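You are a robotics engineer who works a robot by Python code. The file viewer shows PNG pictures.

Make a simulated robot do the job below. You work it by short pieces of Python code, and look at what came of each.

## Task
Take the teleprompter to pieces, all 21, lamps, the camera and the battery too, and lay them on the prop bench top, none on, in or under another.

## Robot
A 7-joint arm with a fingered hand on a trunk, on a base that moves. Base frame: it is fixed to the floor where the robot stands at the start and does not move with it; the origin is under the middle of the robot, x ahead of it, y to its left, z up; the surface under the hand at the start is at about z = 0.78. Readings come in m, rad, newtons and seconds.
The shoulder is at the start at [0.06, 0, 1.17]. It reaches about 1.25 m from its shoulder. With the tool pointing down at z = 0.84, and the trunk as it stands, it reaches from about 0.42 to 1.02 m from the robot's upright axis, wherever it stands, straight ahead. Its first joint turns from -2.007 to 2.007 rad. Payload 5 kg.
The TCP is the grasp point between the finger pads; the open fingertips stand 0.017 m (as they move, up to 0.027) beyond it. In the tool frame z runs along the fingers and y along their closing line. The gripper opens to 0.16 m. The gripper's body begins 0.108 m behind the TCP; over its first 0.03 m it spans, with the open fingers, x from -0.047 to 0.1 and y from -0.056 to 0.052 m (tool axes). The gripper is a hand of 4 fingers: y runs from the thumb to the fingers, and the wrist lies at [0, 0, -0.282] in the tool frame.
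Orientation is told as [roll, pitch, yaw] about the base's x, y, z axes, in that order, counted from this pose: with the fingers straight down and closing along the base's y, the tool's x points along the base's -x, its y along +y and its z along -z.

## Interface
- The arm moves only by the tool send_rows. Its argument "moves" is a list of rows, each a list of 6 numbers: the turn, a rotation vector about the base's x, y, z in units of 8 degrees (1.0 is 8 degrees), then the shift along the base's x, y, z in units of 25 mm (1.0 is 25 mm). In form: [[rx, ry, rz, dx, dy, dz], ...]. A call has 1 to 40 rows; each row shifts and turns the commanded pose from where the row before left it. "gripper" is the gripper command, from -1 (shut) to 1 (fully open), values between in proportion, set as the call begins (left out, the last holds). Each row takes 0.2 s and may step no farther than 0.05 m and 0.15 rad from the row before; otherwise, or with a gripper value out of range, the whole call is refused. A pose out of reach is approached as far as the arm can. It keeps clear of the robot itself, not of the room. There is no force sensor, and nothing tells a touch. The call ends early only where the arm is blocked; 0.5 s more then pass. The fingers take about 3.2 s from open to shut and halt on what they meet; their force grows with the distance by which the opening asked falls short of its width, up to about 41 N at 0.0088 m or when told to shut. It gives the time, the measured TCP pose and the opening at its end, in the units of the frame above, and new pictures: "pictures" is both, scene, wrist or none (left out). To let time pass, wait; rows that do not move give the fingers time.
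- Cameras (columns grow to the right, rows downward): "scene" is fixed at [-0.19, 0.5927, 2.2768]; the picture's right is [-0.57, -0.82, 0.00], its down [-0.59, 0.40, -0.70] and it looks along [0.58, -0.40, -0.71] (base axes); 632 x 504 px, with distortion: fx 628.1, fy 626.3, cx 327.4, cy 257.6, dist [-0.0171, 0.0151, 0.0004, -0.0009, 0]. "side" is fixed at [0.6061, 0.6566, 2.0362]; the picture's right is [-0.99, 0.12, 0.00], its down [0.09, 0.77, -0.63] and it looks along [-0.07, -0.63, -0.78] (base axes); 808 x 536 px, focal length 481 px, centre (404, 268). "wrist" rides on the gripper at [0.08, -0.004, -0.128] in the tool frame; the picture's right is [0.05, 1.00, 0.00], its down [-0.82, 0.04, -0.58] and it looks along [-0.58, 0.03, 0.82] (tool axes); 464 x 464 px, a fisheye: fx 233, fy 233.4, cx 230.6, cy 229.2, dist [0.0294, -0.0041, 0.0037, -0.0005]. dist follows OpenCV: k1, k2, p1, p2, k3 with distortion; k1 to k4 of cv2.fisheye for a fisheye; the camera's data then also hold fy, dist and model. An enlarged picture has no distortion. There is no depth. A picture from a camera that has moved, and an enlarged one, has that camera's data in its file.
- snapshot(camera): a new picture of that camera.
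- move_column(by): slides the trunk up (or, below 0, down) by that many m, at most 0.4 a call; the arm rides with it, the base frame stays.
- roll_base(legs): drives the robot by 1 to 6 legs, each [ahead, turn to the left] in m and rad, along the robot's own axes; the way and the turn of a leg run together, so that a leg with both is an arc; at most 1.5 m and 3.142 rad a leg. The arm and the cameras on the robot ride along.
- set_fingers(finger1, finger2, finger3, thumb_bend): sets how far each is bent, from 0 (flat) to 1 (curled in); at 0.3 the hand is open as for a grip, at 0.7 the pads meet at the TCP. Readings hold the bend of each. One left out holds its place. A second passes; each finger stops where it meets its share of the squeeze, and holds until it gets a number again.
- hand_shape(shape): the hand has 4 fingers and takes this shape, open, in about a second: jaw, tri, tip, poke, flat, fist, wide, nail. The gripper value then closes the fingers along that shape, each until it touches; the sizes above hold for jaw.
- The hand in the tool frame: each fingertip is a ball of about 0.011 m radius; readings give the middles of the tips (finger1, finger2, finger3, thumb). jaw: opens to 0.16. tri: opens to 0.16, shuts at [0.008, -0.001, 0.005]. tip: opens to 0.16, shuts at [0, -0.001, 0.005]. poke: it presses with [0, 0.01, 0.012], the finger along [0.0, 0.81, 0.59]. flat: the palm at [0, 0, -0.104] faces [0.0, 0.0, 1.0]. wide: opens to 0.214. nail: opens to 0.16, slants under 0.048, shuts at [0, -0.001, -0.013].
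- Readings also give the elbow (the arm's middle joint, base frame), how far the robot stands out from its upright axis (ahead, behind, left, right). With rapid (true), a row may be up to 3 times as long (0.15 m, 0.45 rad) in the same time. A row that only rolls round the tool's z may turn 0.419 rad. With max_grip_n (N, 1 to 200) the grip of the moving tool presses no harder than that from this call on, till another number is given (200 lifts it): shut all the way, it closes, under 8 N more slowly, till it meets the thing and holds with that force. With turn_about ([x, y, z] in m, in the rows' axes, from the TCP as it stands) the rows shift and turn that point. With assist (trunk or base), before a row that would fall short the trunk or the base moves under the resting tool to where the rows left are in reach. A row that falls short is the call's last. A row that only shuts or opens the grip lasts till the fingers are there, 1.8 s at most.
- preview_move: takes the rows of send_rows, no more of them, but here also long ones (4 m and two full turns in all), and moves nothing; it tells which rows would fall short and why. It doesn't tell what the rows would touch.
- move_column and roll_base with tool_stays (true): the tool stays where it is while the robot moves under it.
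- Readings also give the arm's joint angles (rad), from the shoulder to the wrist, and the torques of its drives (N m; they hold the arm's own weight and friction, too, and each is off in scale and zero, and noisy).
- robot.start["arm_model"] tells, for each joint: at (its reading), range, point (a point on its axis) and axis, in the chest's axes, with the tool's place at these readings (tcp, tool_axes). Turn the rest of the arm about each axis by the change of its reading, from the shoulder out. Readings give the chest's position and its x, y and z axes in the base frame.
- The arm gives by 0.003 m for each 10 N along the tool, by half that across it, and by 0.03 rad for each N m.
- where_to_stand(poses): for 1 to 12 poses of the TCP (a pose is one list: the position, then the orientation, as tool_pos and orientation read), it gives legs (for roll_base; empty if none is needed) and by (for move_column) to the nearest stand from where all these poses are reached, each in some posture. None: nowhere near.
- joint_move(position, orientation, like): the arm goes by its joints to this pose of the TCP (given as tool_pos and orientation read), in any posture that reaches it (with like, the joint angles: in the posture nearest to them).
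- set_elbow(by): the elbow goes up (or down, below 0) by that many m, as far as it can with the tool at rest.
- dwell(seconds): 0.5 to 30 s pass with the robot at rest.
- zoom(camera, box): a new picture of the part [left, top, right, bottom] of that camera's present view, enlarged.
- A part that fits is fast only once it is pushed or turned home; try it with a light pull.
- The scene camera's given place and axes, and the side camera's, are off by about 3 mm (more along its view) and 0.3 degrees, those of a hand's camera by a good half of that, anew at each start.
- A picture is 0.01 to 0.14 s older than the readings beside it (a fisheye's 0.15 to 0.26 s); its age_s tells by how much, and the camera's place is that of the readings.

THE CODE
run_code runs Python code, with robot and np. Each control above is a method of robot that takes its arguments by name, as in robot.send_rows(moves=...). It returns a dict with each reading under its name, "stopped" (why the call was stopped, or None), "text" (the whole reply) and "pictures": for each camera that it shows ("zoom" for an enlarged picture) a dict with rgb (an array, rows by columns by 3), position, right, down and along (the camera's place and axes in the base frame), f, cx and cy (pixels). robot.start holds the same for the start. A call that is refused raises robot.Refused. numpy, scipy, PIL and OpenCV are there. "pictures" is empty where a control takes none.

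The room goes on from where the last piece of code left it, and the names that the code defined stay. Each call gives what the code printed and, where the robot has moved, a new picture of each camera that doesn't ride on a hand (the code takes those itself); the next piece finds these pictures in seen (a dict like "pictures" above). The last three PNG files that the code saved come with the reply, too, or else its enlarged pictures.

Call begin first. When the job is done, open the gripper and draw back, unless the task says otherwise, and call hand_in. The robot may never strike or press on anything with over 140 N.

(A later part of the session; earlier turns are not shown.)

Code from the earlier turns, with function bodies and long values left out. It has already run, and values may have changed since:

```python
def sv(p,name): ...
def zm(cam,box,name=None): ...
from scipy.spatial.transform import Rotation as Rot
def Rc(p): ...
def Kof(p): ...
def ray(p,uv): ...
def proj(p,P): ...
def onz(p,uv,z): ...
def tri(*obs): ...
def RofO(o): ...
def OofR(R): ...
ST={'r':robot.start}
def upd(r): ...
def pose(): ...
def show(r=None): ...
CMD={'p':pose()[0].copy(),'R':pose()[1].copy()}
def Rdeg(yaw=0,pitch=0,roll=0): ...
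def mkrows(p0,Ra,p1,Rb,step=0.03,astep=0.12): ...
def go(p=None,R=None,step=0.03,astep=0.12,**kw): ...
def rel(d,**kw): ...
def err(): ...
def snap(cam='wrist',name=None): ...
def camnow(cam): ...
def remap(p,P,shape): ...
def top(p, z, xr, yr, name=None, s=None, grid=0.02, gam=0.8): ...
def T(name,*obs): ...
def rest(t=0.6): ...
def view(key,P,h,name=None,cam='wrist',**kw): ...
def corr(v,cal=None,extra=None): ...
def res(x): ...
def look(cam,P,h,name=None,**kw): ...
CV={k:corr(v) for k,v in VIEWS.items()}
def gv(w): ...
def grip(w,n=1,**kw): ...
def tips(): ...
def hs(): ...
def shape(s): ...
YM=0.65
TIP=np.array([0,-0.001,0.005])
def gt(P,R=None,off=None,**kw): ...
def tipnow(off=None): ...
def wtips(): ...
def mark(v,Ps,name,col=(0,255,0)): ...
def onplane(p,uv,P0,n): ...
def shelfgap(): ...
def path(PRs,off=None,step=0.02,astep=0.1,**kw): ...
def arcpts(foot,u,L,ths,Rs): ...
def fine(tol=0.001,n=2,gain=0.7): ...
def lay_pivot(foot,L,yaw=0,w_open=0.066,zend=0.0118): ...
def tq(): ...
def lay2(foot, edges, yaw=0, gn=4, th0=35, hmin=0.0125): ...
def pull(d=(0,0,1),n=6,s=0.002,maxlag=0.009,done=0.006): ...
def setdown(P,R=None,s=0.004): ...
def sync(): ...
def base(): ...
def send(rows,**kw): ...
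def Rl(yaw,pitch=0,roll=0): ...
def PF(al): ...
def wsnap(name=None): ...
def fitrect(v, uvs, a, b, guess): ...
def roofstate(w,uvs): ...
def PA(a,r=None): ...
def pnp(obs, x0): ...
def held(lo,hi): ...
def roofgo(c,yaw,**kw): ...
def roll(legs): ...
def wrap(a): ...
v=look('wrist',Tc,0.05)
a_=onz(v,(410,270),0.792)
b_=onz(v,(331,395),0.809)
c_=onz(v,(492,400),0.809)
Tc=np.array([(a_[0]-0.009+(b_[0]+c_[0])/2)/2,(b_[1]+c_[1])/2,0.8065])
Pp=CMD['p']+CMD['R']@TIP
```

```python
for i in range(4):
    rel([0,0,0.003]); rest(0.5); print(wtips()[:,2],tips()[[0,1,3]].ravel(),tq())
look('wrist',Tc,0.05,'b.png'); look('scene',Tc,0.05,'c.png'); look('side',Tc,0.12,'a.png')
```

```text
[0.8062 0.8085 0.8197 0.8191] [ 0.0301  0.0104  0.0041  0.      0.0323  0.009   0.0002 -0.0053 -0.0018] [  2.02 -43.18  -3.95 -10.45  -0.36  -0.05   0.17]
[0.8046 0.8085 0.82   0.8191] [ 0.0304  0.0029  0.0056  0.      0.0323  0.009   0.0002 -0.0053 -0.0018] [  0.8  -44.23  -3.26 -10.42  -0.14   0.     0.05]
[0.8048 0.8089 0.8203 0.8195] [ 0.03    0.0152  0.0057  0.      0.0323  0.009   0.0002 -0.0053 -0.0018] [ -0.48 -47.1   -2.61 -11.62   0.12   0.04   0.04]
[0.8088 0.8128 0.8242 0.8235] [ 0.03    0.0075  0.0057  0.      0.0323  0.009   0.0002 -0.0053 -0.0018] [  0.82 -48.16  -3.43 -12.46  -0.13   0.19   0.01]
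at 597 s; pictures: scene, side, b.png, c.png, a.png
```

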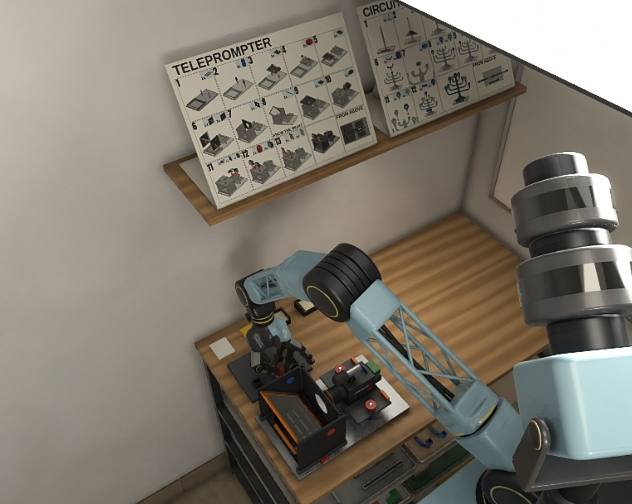

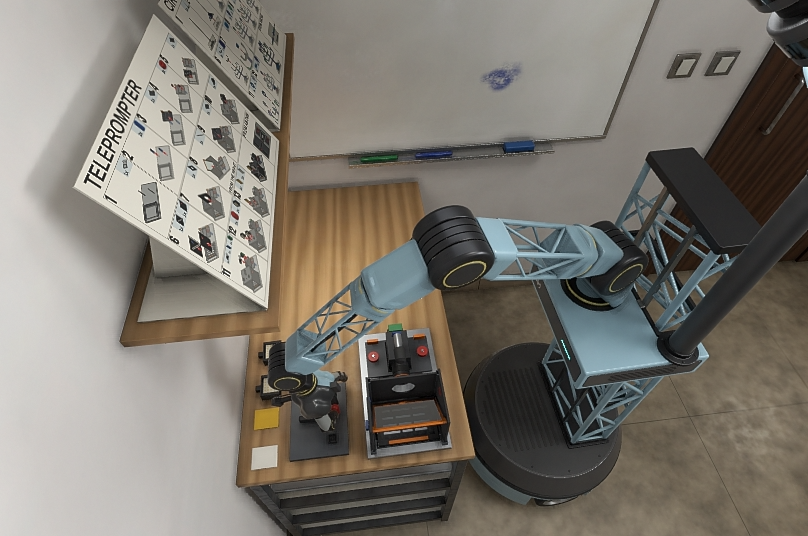

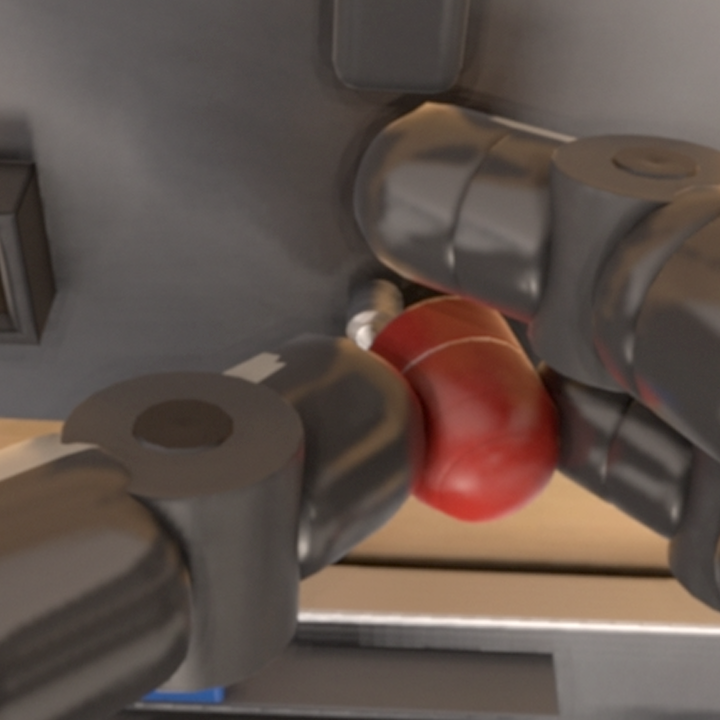

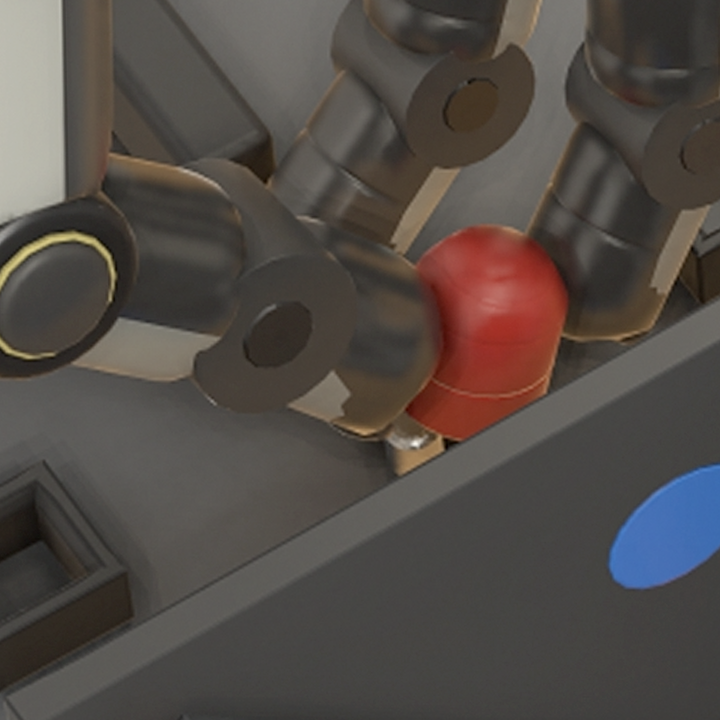

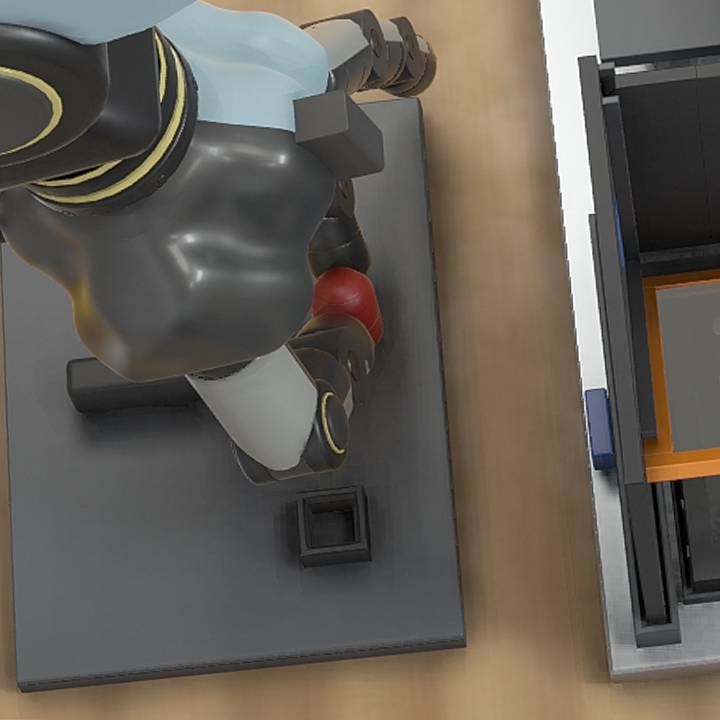

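```python
rel([0,0,0.015],step=0.005)
r=upd(robot.set_fingers(finger1=0.45)); hs()
off=tips()[[1,3]].mean(0); d=tips()[1]-tips()[3]; print(off,d,np.linalg.norm(d))
P=tipnow(off); gt([P[0],P[1],0.845],off=off,step=0.01); gt([0.76,0.02,0.845],off=off,step=0.015)
# turn so that the contact line is level
dW=CMD['R']@d; ax=np.cross(dW,[dW[0],dW[1],0]); an=np.arcsin(abs(dW[2])/np.linalg.norm(dW)); Rn=Rot.from_rotvec(ax/np.linalg.norm(ax)*an).as_matrix()@CMD['R']
gt([0.82,0.0,0.815],Rn,off=off,step=0.012,astep=0.05); rest(); hs(); print(wtips()); P=tipnow(off)
v1=look('wrist',P,0.04,'a.png'); v2=look('scene',P,0.04,'b.png'); v3=look('side',P,0.04,'c.png')
```

```text
w 0.0492 bend [0.5, 0.59, 0.26, 0.7] tips [[0.0304, 0.0513, 0.0078], [0.0, 0.0323, 0.009], [-0.0303, 0.0959, 0.0045], [0.0002, -0.0053, -0.0018]]
[0.0001 0.0135 0.0036] [-0.0002  0.0376  0.0108] 0.0391208384368229
w 0.0494 bend [0.49, 0.59, 0.26, 0.7] tips [[0.0299, 0.0516, 0.0087], [0.0, 0.0323, 0.009], [-0.0303, 0.0959, 0.0045], [0.0002, -0.0053, -0.0018]]
[[ 0.8483 -0.0384  0.812 ]
 [ 0.8194 -0.0177  0.8143]
 [ 0.7911 -0.076   0.8425]
 [ 0.8225  0.0213  0.8147]]
at 605 s; pictures: scene, side, a.png, b.png, c.png
```

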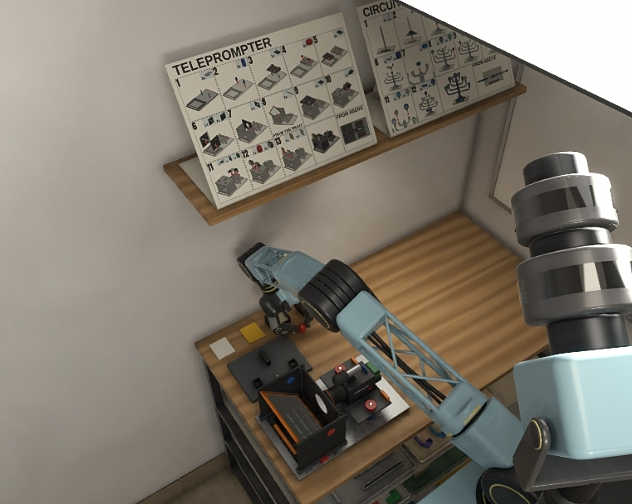

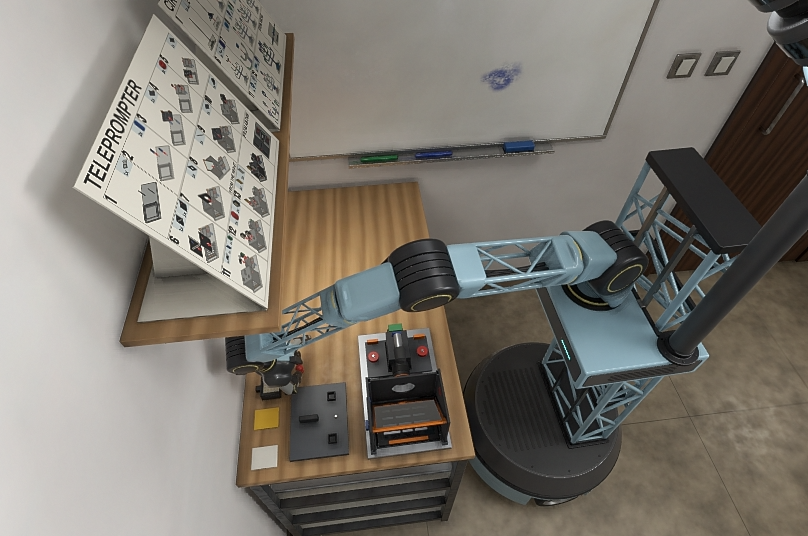

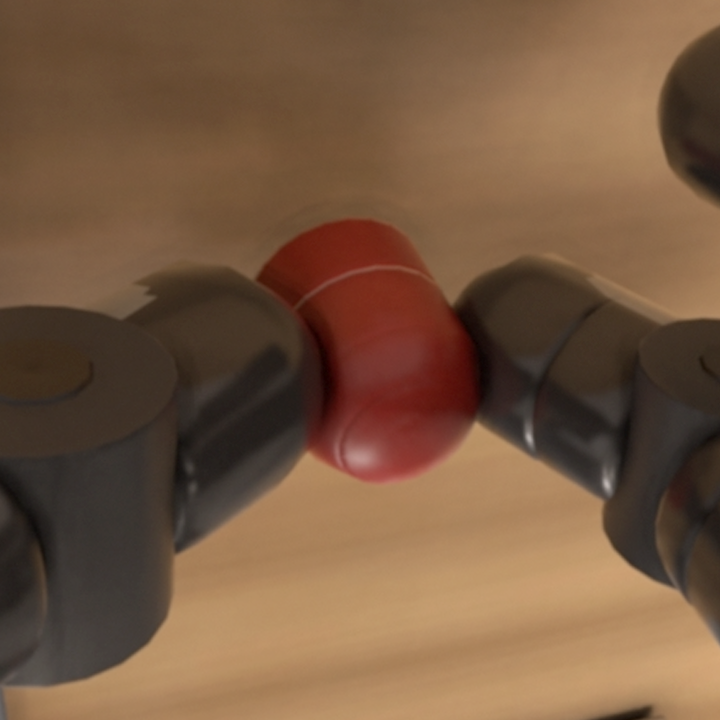

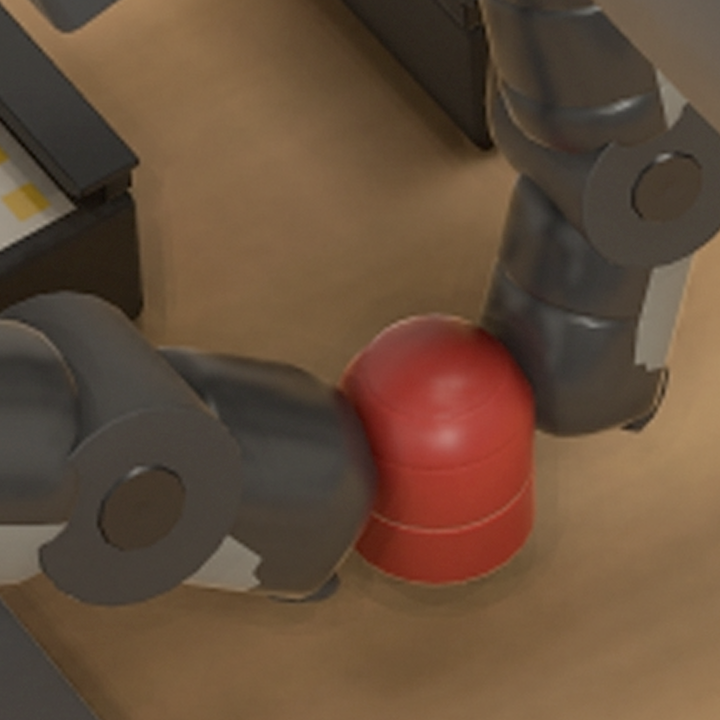

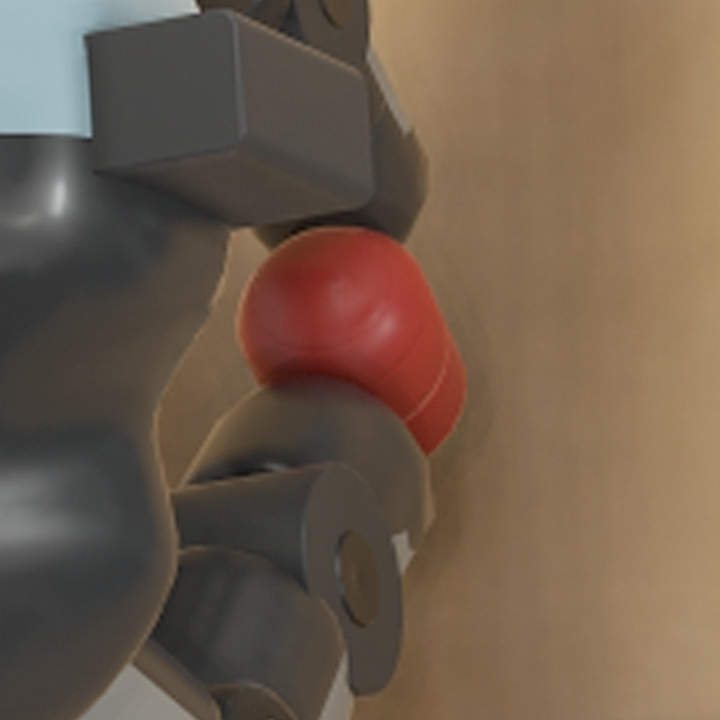

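```python
b_=T('base',(v1,(335,290)),(v2,(440,508)),(v3,(372,385))); t_=T('top',(v1,(385,387)),(v2,(437,409)),(v3,(335,324))); print(t_-b_,tipnow(off))
Rn=Rot.from_euler('y',-5,degrees=True).as_matrix()@CMD['R']
gt([0.82,0.0,0.803],Rn,off=off,step=0.004); fine(); print(wtips()[:,2],tq())
for i in range(9):
    rel([0,0,-0.0012]); rest(0.5); e=err()[0][2]; print(round(tipnow(off)[2],4),e,wtips()[:,2],tq()[[1,3]])
    if e>0.0022 or tipnow(off)[2]<0.7935: break
look('scene',tipnow(off),0.04,'b.png')
```

```text
base [0.8166 0.0008 0.7978] [0.0006, 0.0001, 0.0006]
top [0.8175 0.0005 0.8143] [0.0002, 0.0005, 0.0005]
[ 0.0009 -0.0003  0.0166] [0.8209 0.0018 0.8145]
[0.803  0.8025 0.8286 0.8028] [  0.8  -52.29  -6.29 -13.3   -0.61   0.01   0.09]
0.7999 -0.0019 [0.8003 0.7998 0.8259 0.8001] [-52.22 -13.19]
0.7996 -0.001 [0.8    0.7995 0.8256 0.7998] [-52.37 -12.94]
0.7987 -0.0007 [0.7991 0.7986 0.8247 0.7989] [-51.98 -13.19]
0.7957 -0.0025 [0.7961 0.7956 0.8217 0.7959] [-52.43 -12.91]
0.7966 -0.0004 [0.797  0.7965 0.8226 0.7968] [-51.16 -13.02]
0.7966 0.0008 [0.797  0.7965 0.8226 0.7968] [-51.7  -12.75]
0.7948 0.0001 [0.7953 0.7947 0.8211 0.797 ] [-49.98 -12.28]
0.7944 0.0008 [0.795  0.7948 0.8211 0.7965] [-47.29 -11.08]
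0.7946 0.0022 [0.7952 0.7944 0.8213 0.7967] [-46.98 -10.51]
at 617 s; pictures: scene, side, b.png
```

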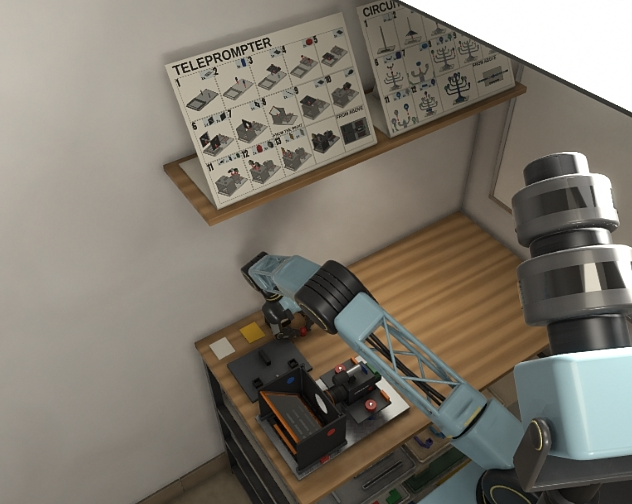

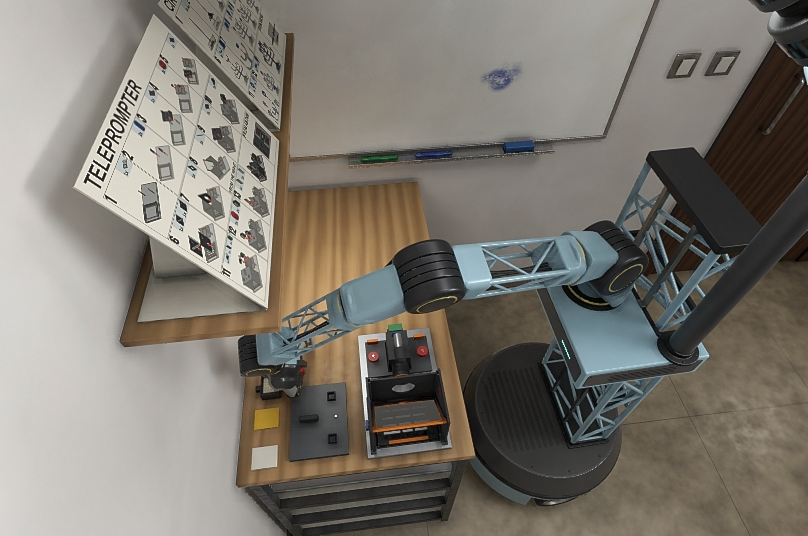

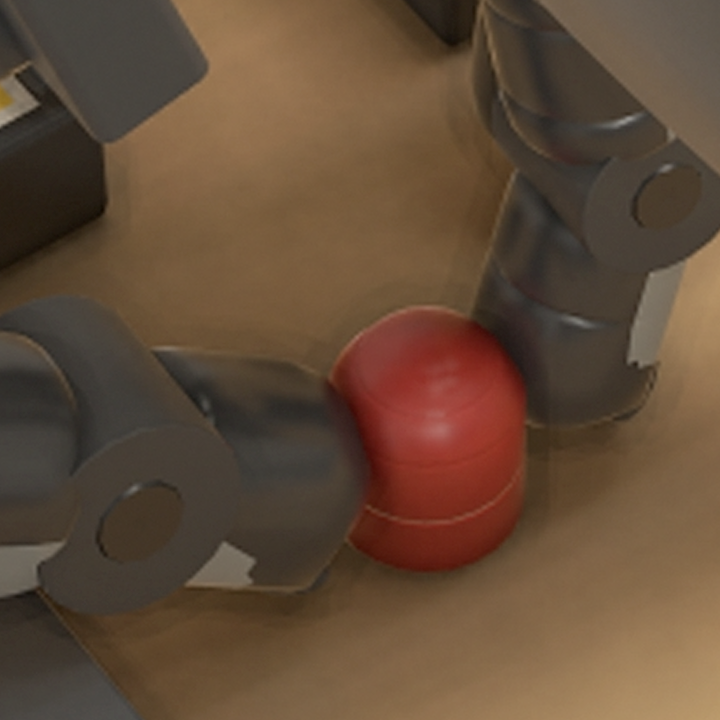

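```python
rel([0,0,0.002]); rest(0.5)
r=upd(robot.set_fingers(finger2=0.50,thumb_bend=float(ST['r']['bend'][3])-0.015)); hs(); print(wtips())
rel([0,0.004,0.002],step=0.002); rel([0,0,0.06],step=0.01)
gt([0.80,0.0,0.90],Rl(-180)); shape('tip'); grip(0.04); rest()
look('scene',[0.80,0.05,0.79],0.12,'b.png')
```

```text
w 0.0583 bend [0.45, 0.5, 0.26, 0.72] tips [[0.0302, 0.0604, 0.0062], [-0.0002, 0.0507, 0.0084], [-0.0303, 0.0959, 0.0045], [-0.0003, -0.0059, 0.0007]]
[[ 0.8486 -0.046   0.8033]
 [ 0.8185 -0.0354  0.8035]
 [ 0.7887 -0.0761  0.8239]
 [ 0.8207  0.0212  0.796 ]]
at 628 s; pictures: scene, side, b.png
```

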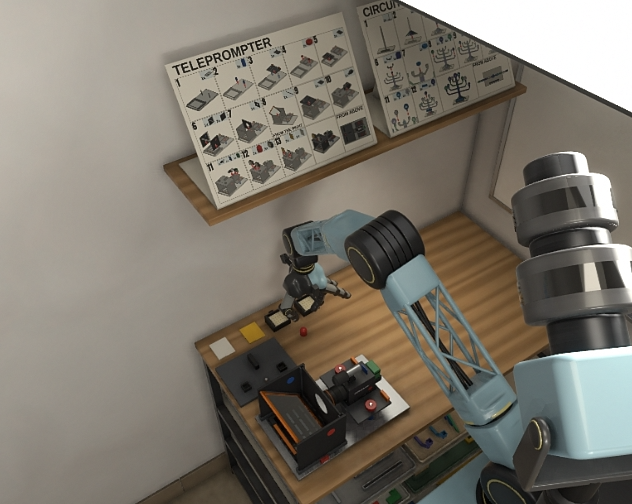

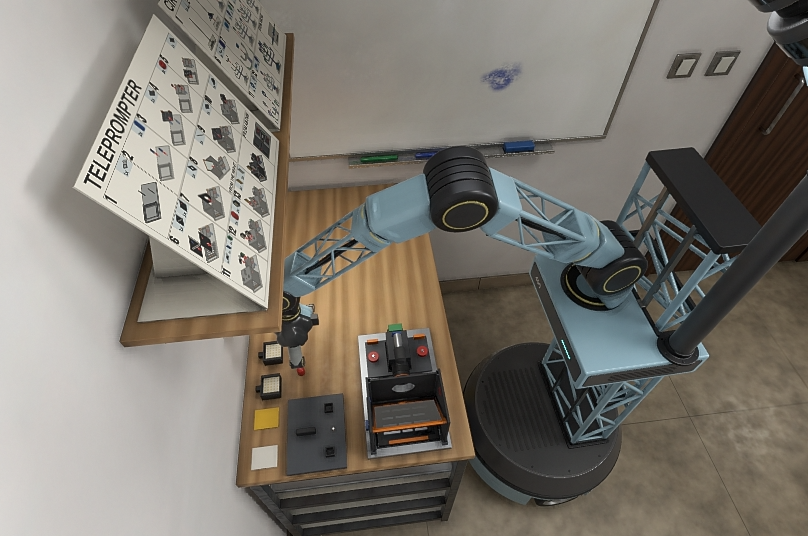

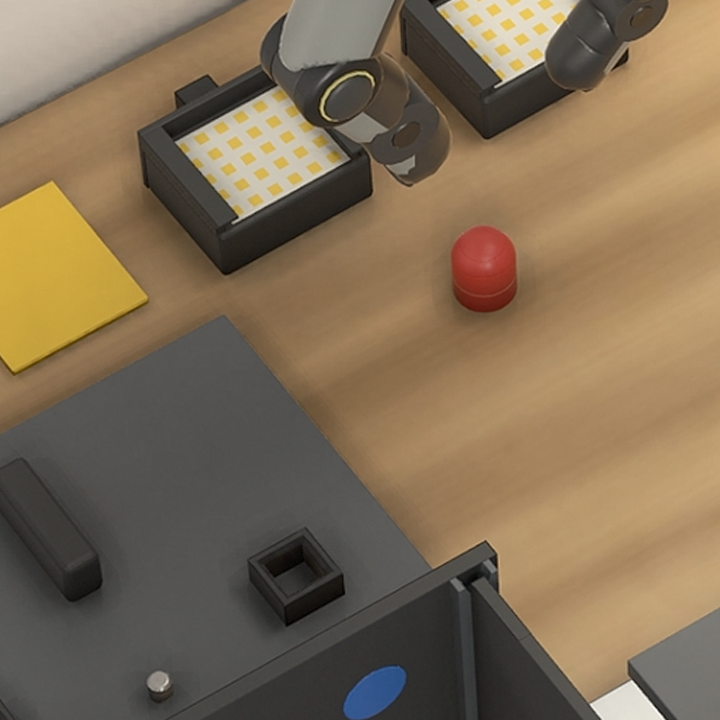

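```python
gt([0.70,-0.10,1.0],Rl(-135)); gt([0.55,-0.08,1.02],Rl(-90)); rest()
v=look('side',[0.75,0.1,0.79],0.28); top(v,0.791,(0.60,0.98),(-0.14,0.30),'a.png')
v=look('side',[0.54,0.18,0.88],0.14,'b.png'); GV1=v; GV2=look('scene',[0.54,0.18,0.88],0.14,'c.png')
```

```text
at 633 s; pictures: scene, side, a.png, b.png, c.png
```

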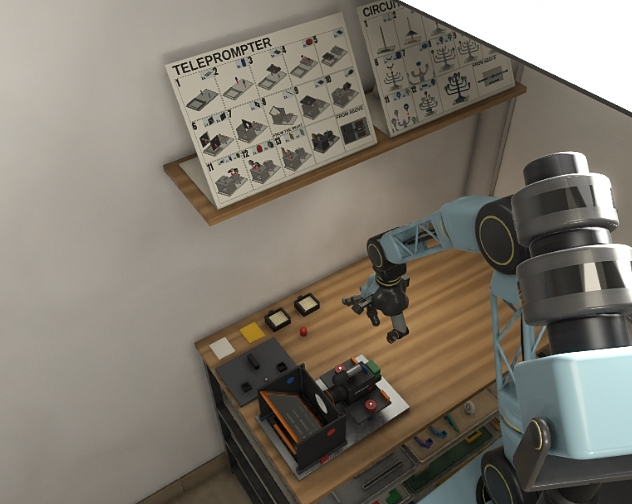

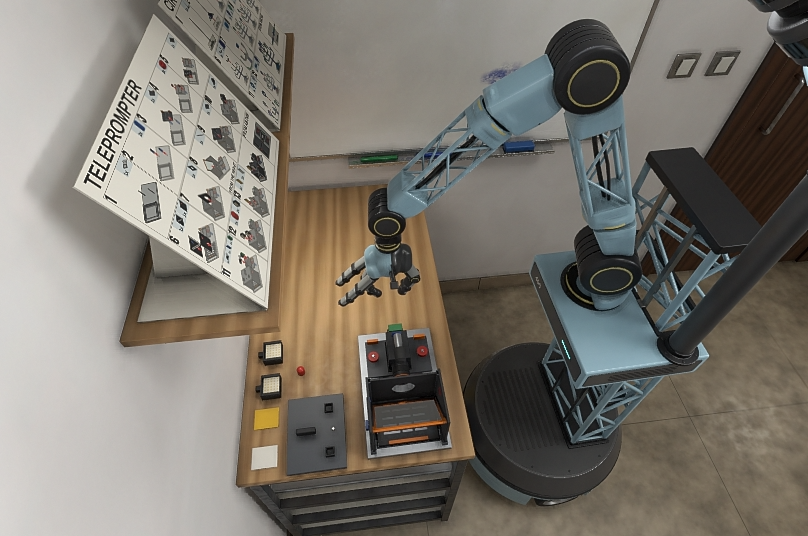

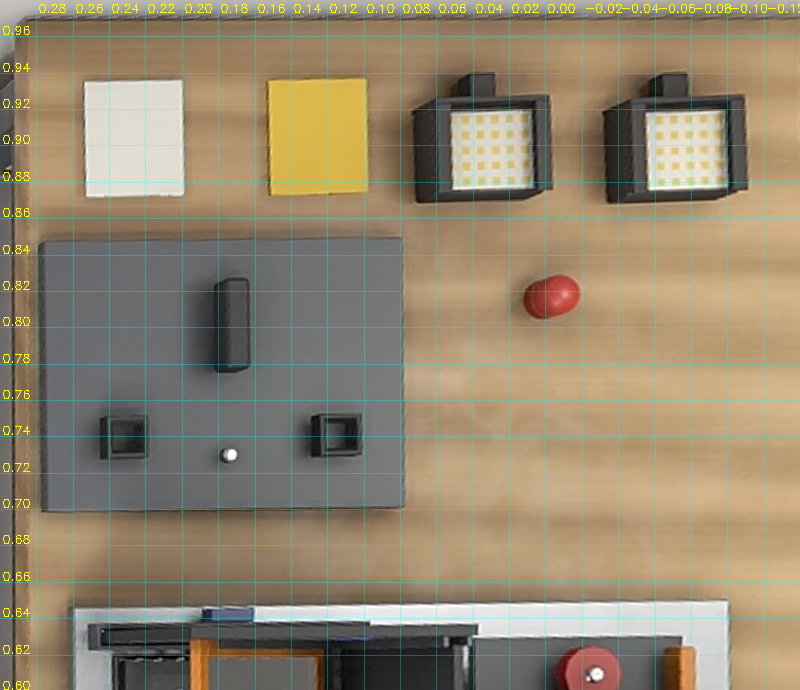

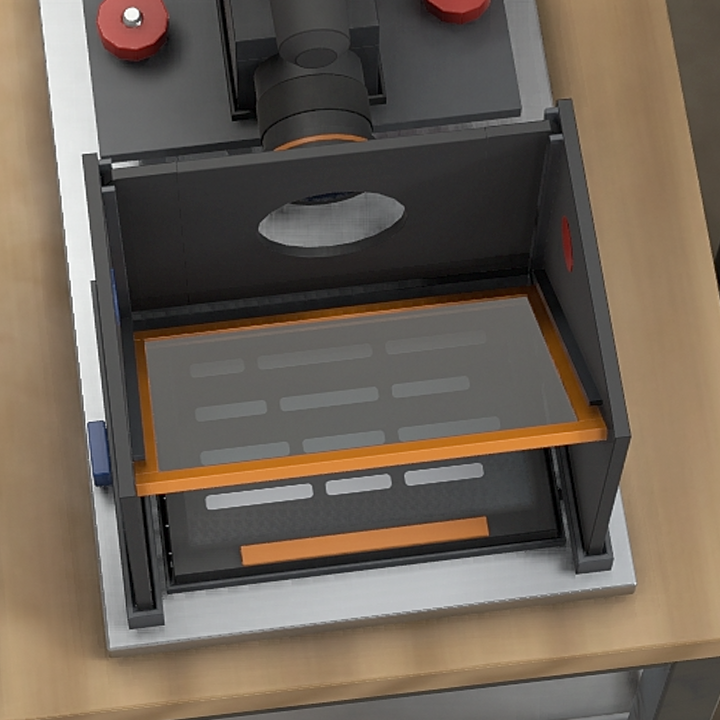

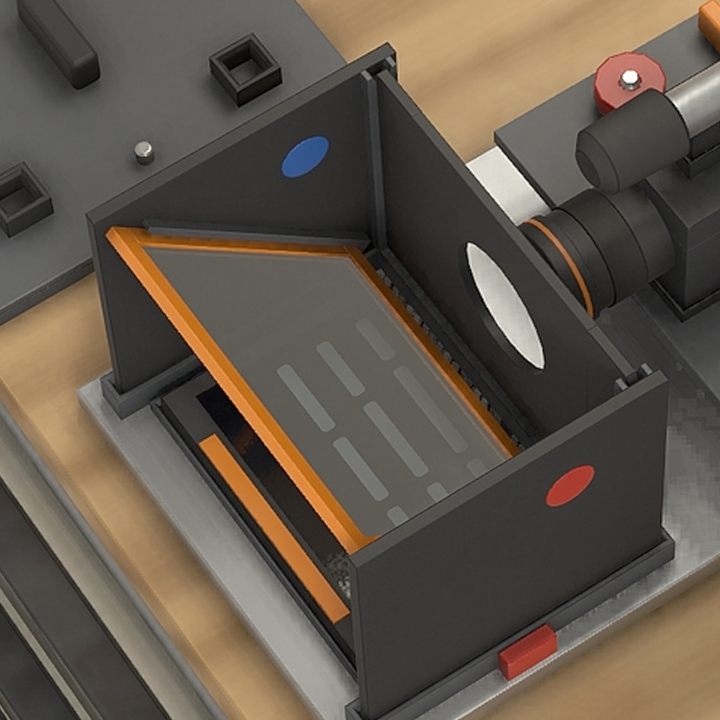

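```python
A_,B_,C_,G_=CV['A'],CV['B'],CV['C'],CV['G']
T('mic back',(A_,(372,400)),(B_,(386,508)),(C_,(365,543)))
T('mic junction',(A_,(378,222)),(B_,(549,507)),(C_,(214,541)))
T('card top +x',(A_,(412,455)),(B_,(315,506)),(G_,(354,455)))
T('card top -x',(A_,(319,453)),(C_,(424,515)),(G_,(423,479)))
T('card base +x',(C_,(426,430)),(G_,(355,407)))
T('pocket top back +x',(C_,(566,329)),(G_,(415,238)))
T('pocket top back -x',(B_,(174,320)),(G_,(535,290)))
T('pocket bot back +x',(C_,(562,281)),(G_,(413,186)))
T('bat top +x front',(C_,(483,408)),(A_,(425,497)),(G_,(370,362)))
T('shoe top +x back',(C_,(306,459)),(G_,(303,488)))
T('shoe top +x front',(C_,(235,459)),(G_,(273,504)))
T('lens front +x',(A_,(461,60)),(C_,(62,350)))
T('tab+x',(A_,(506,492)),(C_,(517,226)),(G_,(285,206)))
T('tab+x',(A_,(598,494)),(C_,(526,140)),(G_,(188,152)))
print(onz(A_,(380,62),0.935),onz(A_,(320,150),0.935),onz(A_,(443,150),0.935),onz(A_,(330,390),0.935),onz(A_,(415,390),0.935), onz(A_,(380,18),0.88))
```

```text
mic back [ 0.5413 -0.0024  0.9341] [0.0008, 0.0012, 0.0008]
mic junction [0.5399 0.0411 0.9346] [0.0013, 0.0017, 0.0007]
card top +x [ 0.5532 -0.0188  0.9181] [0.0008, 0.0009, 0.0006]
card top -x [ 0.5286 -0.0197  0.9174] [0.0007, 0.0003, 0.0007]
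card base +x [ 0.5542 -0.0196  0.9024] [0.0002, 0.0002]
pocket top back +x [ 0.5634 -0.0614  0.8707] [0.0003, 0.0003]
pocket top back -x [ 0.5209 -0.0616  0.8699] [0.0009, 0.0009]
pocket bot back +x [ 0.5646 -0.0616  0.8518] [0.0002, 0.0002]
bat top +x front [ 0.5591 -0.0356  0.8972] [0.0005, 0.0005, 0.0007]
shoe top +x back [0.5506 0.0155 0.9127] [0.0007, 0.0007]
shoe top +x front [0.5495 0.0364 0.9113] [0.0006, 0.0006]
lens front +x [0.5629 0.0921 0.8837] [0.0, 0.0]
tab+x [ 0.5925 -0.042   0.8583] [0.0026, 0.0024, 0.0027]
tab+x [ 0.6235 -0.0417  0.8565] [0.0019, 0.0012, 0.0019]
[0.5382 0.0768 0.935 ] [0.5252 0.0559 0.935 ] [0.5542 0.0574 0.935 ] [ 0.5304 -0.001   0.935 ] [0.5509 0.0001 0.935 ] [0.5386 0.1039 0.88  ]
at 633 s; pictures: none, as the robot has not moved
```

```python
DOFF=np.array([0.0005,-0.0015,0])
Pm=np.array([0.5406,0.012,0.9345])+DOFF
grip(0.036)
Rm=Rl(-90+YM,0,-30); print(Rm)
gt([0.56,0.0,1.0],Rm); gt(Pm+[0.012,0,0.04]); fine(); show(); print(wtips())
v=look('wrist',Pm,0.06); mark(v,[Pm,Pm+[0,-0.014,0],Pm+[0,0.029,0]],'a.png'); look('scene',Pm,0.08,'b.png')
```

```text
[[-0.0113  0.866  -0.5   ]
 [ 0.9999  0.0098 -0.0057]
 [ 0.     -0.5    -0.866 ]]
t 638.2 pos [0.5567 0.0107 0.9789] ori [-29.9   0.1 -89.4] w 0.0365 stop None q [ 0.11  0.63  0.15  1.81 -0.06  1.23  0.1 ]
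[[ 0.6723  0.0419  0.9293]
 [ 0.578   0.0106  0.9602]
 [ 0.6716 -0.0176  0.9302]
 [ 0.528   0.0108  0.9909]]
at 638 s; pictures: scene, side, a.png, b.png
```

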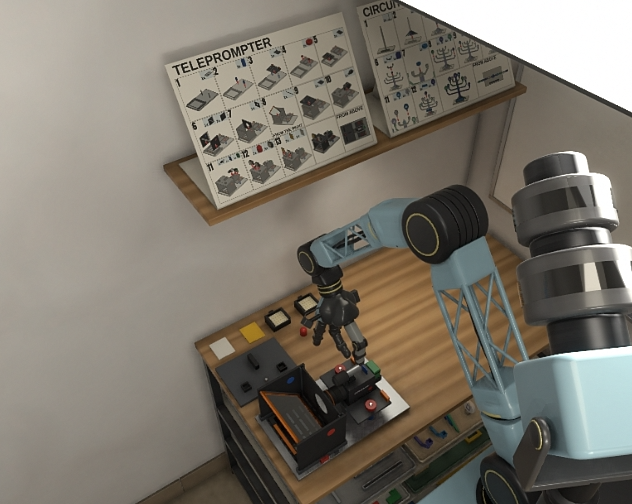

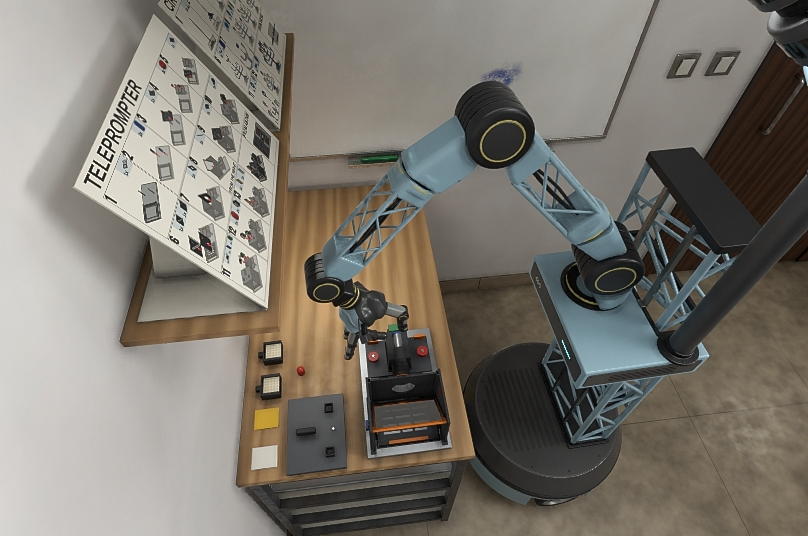

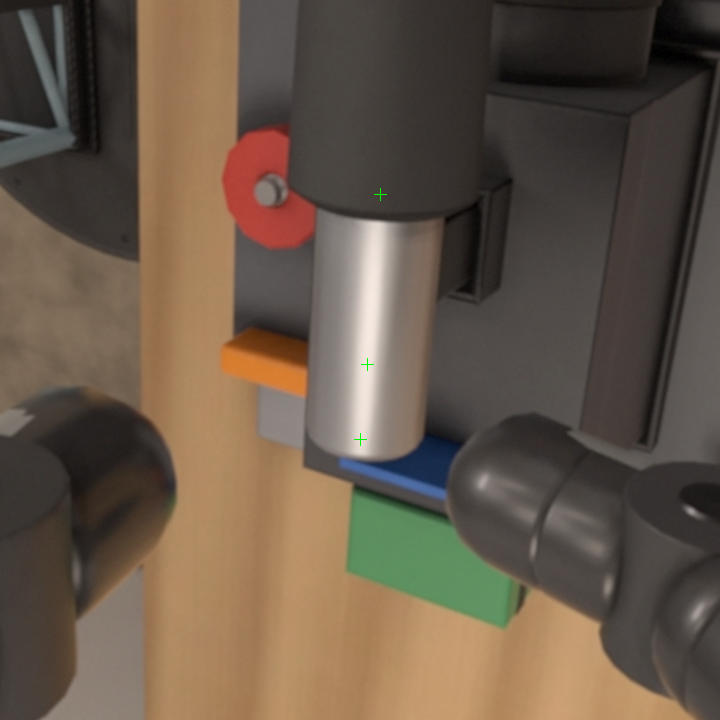

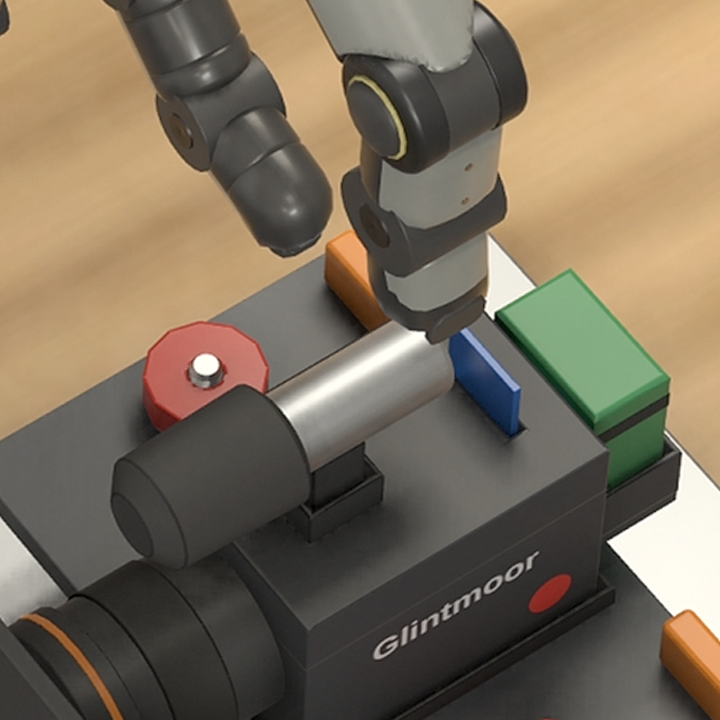

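```python
Pm=np.array([0.5415,0.0225,0.9342])
gt(Pm+[0.012,0,0.021],step=0.01); gt(Pm,step=0.006); fine(); print(tipnow())
send([[0]*6],gripper=-1,max_grip_n=18); rest(1.0); hs(); print(wtips())
look('scene',Pm-[0,0,0.02],0.08,'a.png')
pull(done=0.005)
look('scene',Pm-[0,0,0.02],0.08,'b.png'); look('wrist',Pm,0.06,'c.png')
```

```text
[0.5411 0.023  0.9335]
w 0.0182 bend [0.25, 0.67, 0.27, 0.66] tips [[0.0296, 0.097, 0.004], [-0.0003, 0.0168, 0.0058], [-0.0312, 0.094, 0.0042], [0.0002, -0.0193, 0.0038]]
[[ 0.626   0.0535  0.8854]
 [ 0.5558  0.0228  0.9236]
 [ 0.6239 -0.0073  0.8866]
 [ 0.5255  0.023   0.9433]]
moved 0.0010 lag 0.0010 w 0.0179 [-41.65 -12.52]
moved 0.0046 lag -0.0006 w 0.0176 [-38.97 -11.32]
moved 0.0059 lag 0.0001 w 0.0176 [-39.11 -11.19]
at 649 s; pictures: scene, side, a.png, b.png, c.png
```

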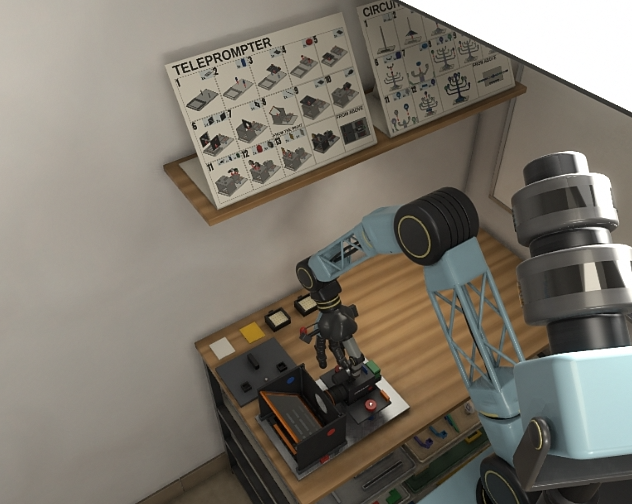

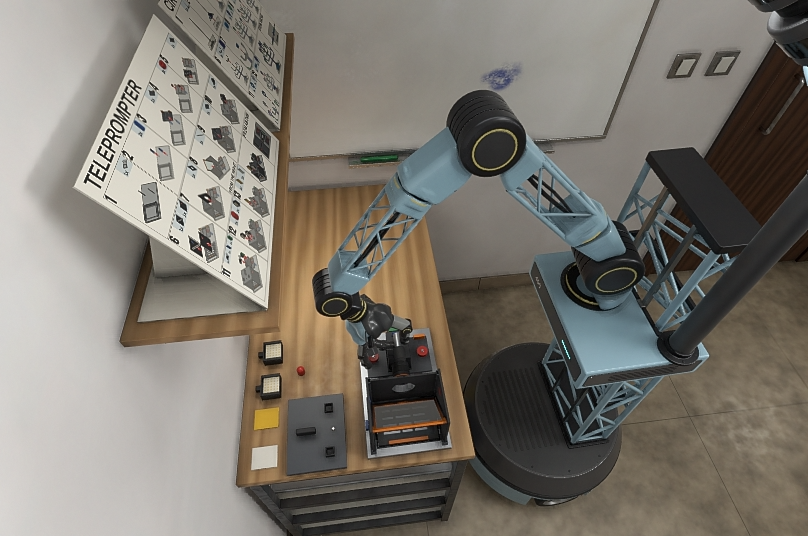

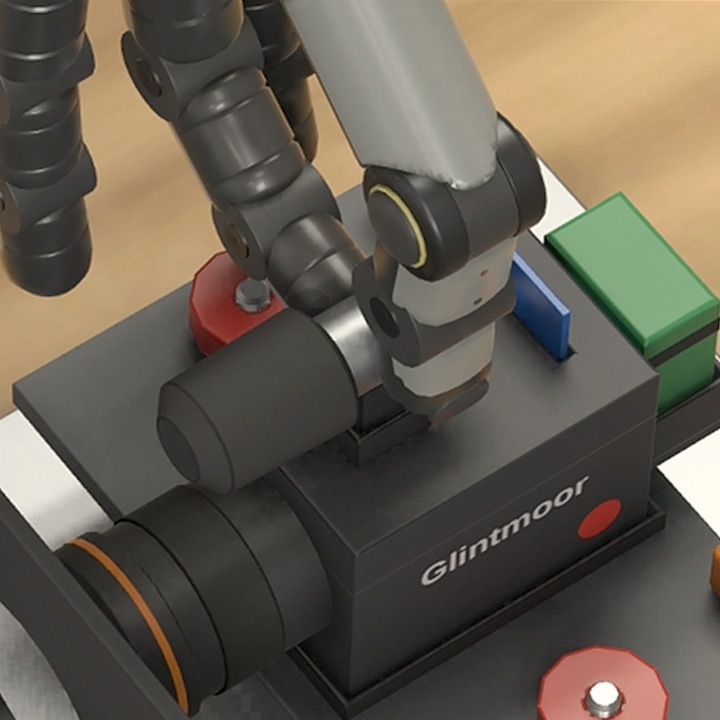

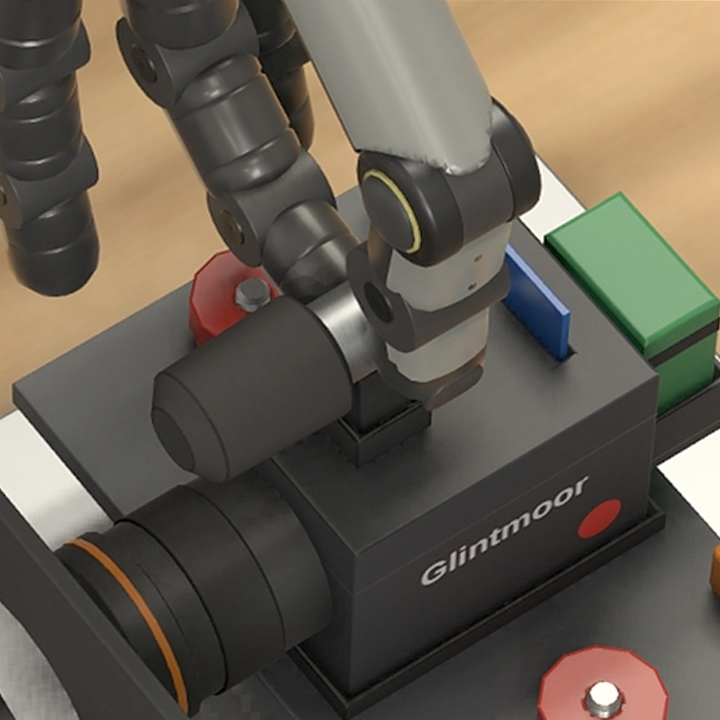

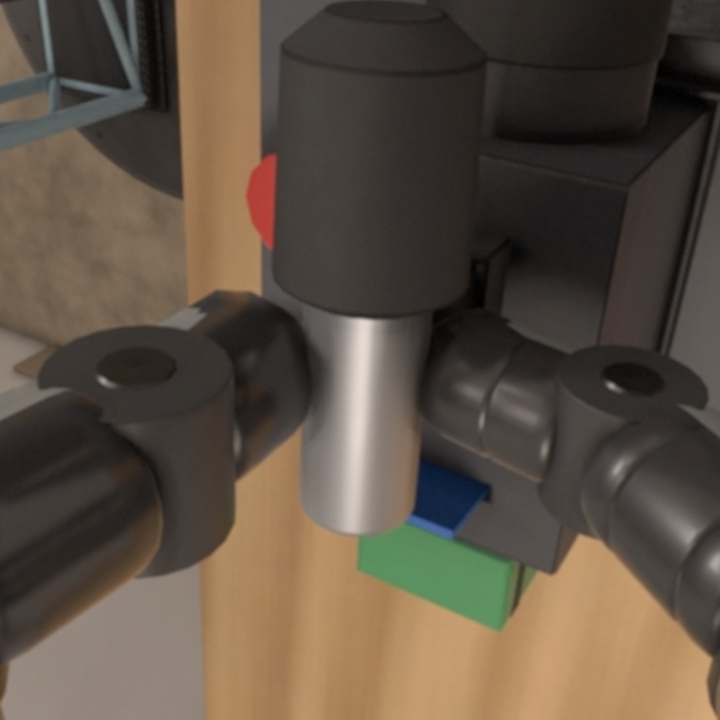

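```python
rel([0,0,0.014],step=0.004); rel([0,-0.01,0.02]); rest(); held(0.014,0.022)
look('scene',tipnow()-[0,0,0.02],0.08,'a.png')
send([[0]*6],max_grip_n=10)
gt([0.60,-0.16,0.97],Rl(-90,0,-10)); held(0.014,0.022)
gt([0.88,-0.30,0.85],Rl(-90,0,22)); gt([0.88,-0.30,0.825]); fine(); held(0.014,0.022); show(); print(wtips())
look('wrist',tipnow(),0.06,'b.png'); look('scene',tipnow(),0.07,'c.png')
```

```text
t 659.9 pos [ 0.8773 -0.2994  0.8299] ori [ 22.2  -0.1 -89.9] w 0.0184 stop None q [ 0.52  1.    0.2   1.41 -0.04  0.38 -0.39]
[[ 0.964  -0.2697  0.8596]
 [ 0.8959 -0.2997  0.8326]
 [ 0.9633 -0.3295  0.8584]
 [ 0.8603 -0.2995  0.8183]]
at 660 s; pictures: scene, side, a.png, b.png, c.png
```

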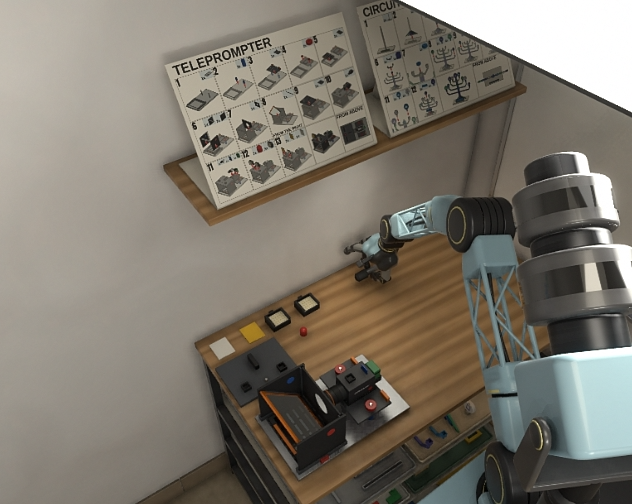

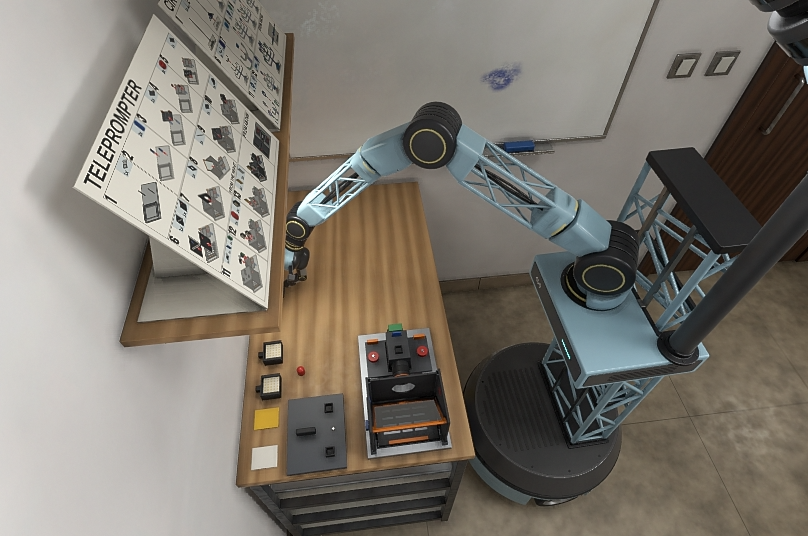

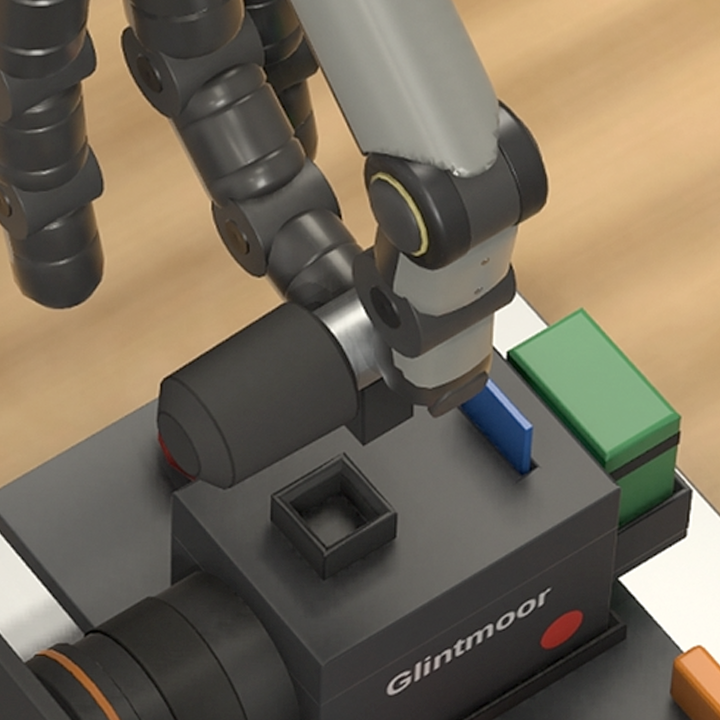

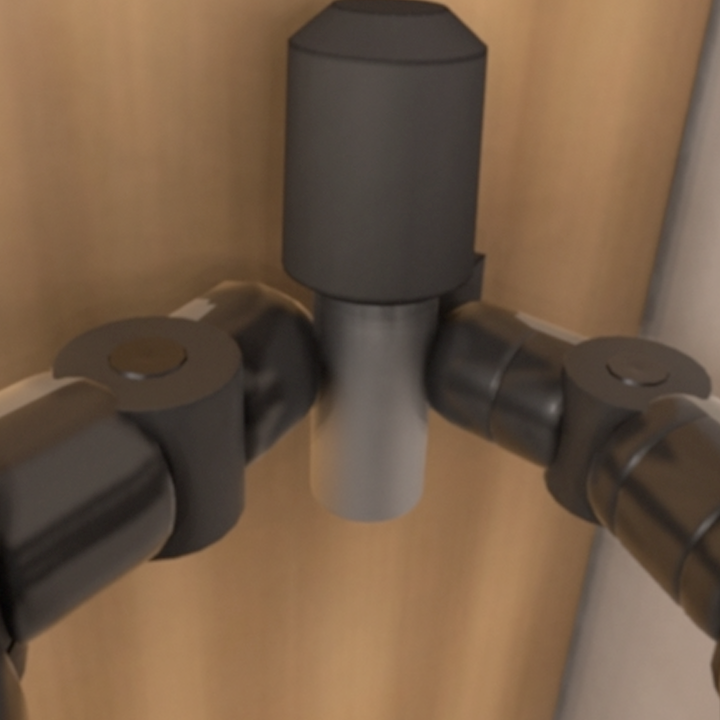

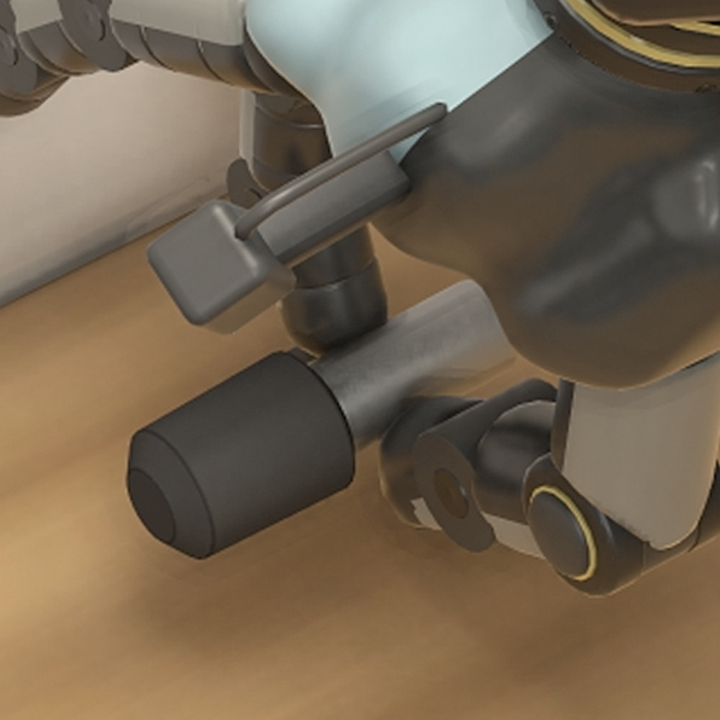

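```python
def touch(zmin,off=None,s=0.0012,n=12,lag=0.0018):
    rest(0.5); e0=err()[0][2]; t0=tq()[1]; out=[]
    for i in range(n):
        if tipnow(off)[2]<zmin: break
        rel([0,0,-s]); rest(0.5); e=err()[0][2]-e0; out.append((round(tipnow(off)[2],4),round(e,4),round(tq()[1]-t0,1)))
        if e>lag and tq()[1]-t0>1.5: break
    print([tuple(map(float,o)) for o in out])
gt([0.84,-0.30,0.815],step=0.015); send([[0]*6],max_grip_n=5); gt([0.84,-0.30,0.808],step=0.004); fine()
touch(0.8005); print(wtips())
look('scene',tipnow(),0.07,'a.png')
grip(0.024); rest(0.5); grip(0.036); rest(1.0)
look('scene',tipnow(),0.07,'b.png')
rel([0,0,0.06],step=0.01); rest(); look('wrist',[0.84,-0.29,0.79],0.07,'c.png')
```

```text
[(0.806, -0.0002, -0.1), (0.8046, -0.0004, 0.8), (0.8034, -0.0004, 1.2), (0.803, 0.0004, 1.9), (0.8035, 0.0021, 2.8)]
[[ 0.9315 -0.2688  0.8447]
 [ 0.8563 -0.2987  0.8113]
 [ 0.9309 -0.3295  0.8455]
 [ 0.8207 -0.2992  0.7979]]
at 677 s; pictures: scene, side, a.png, b.png, c.png
```

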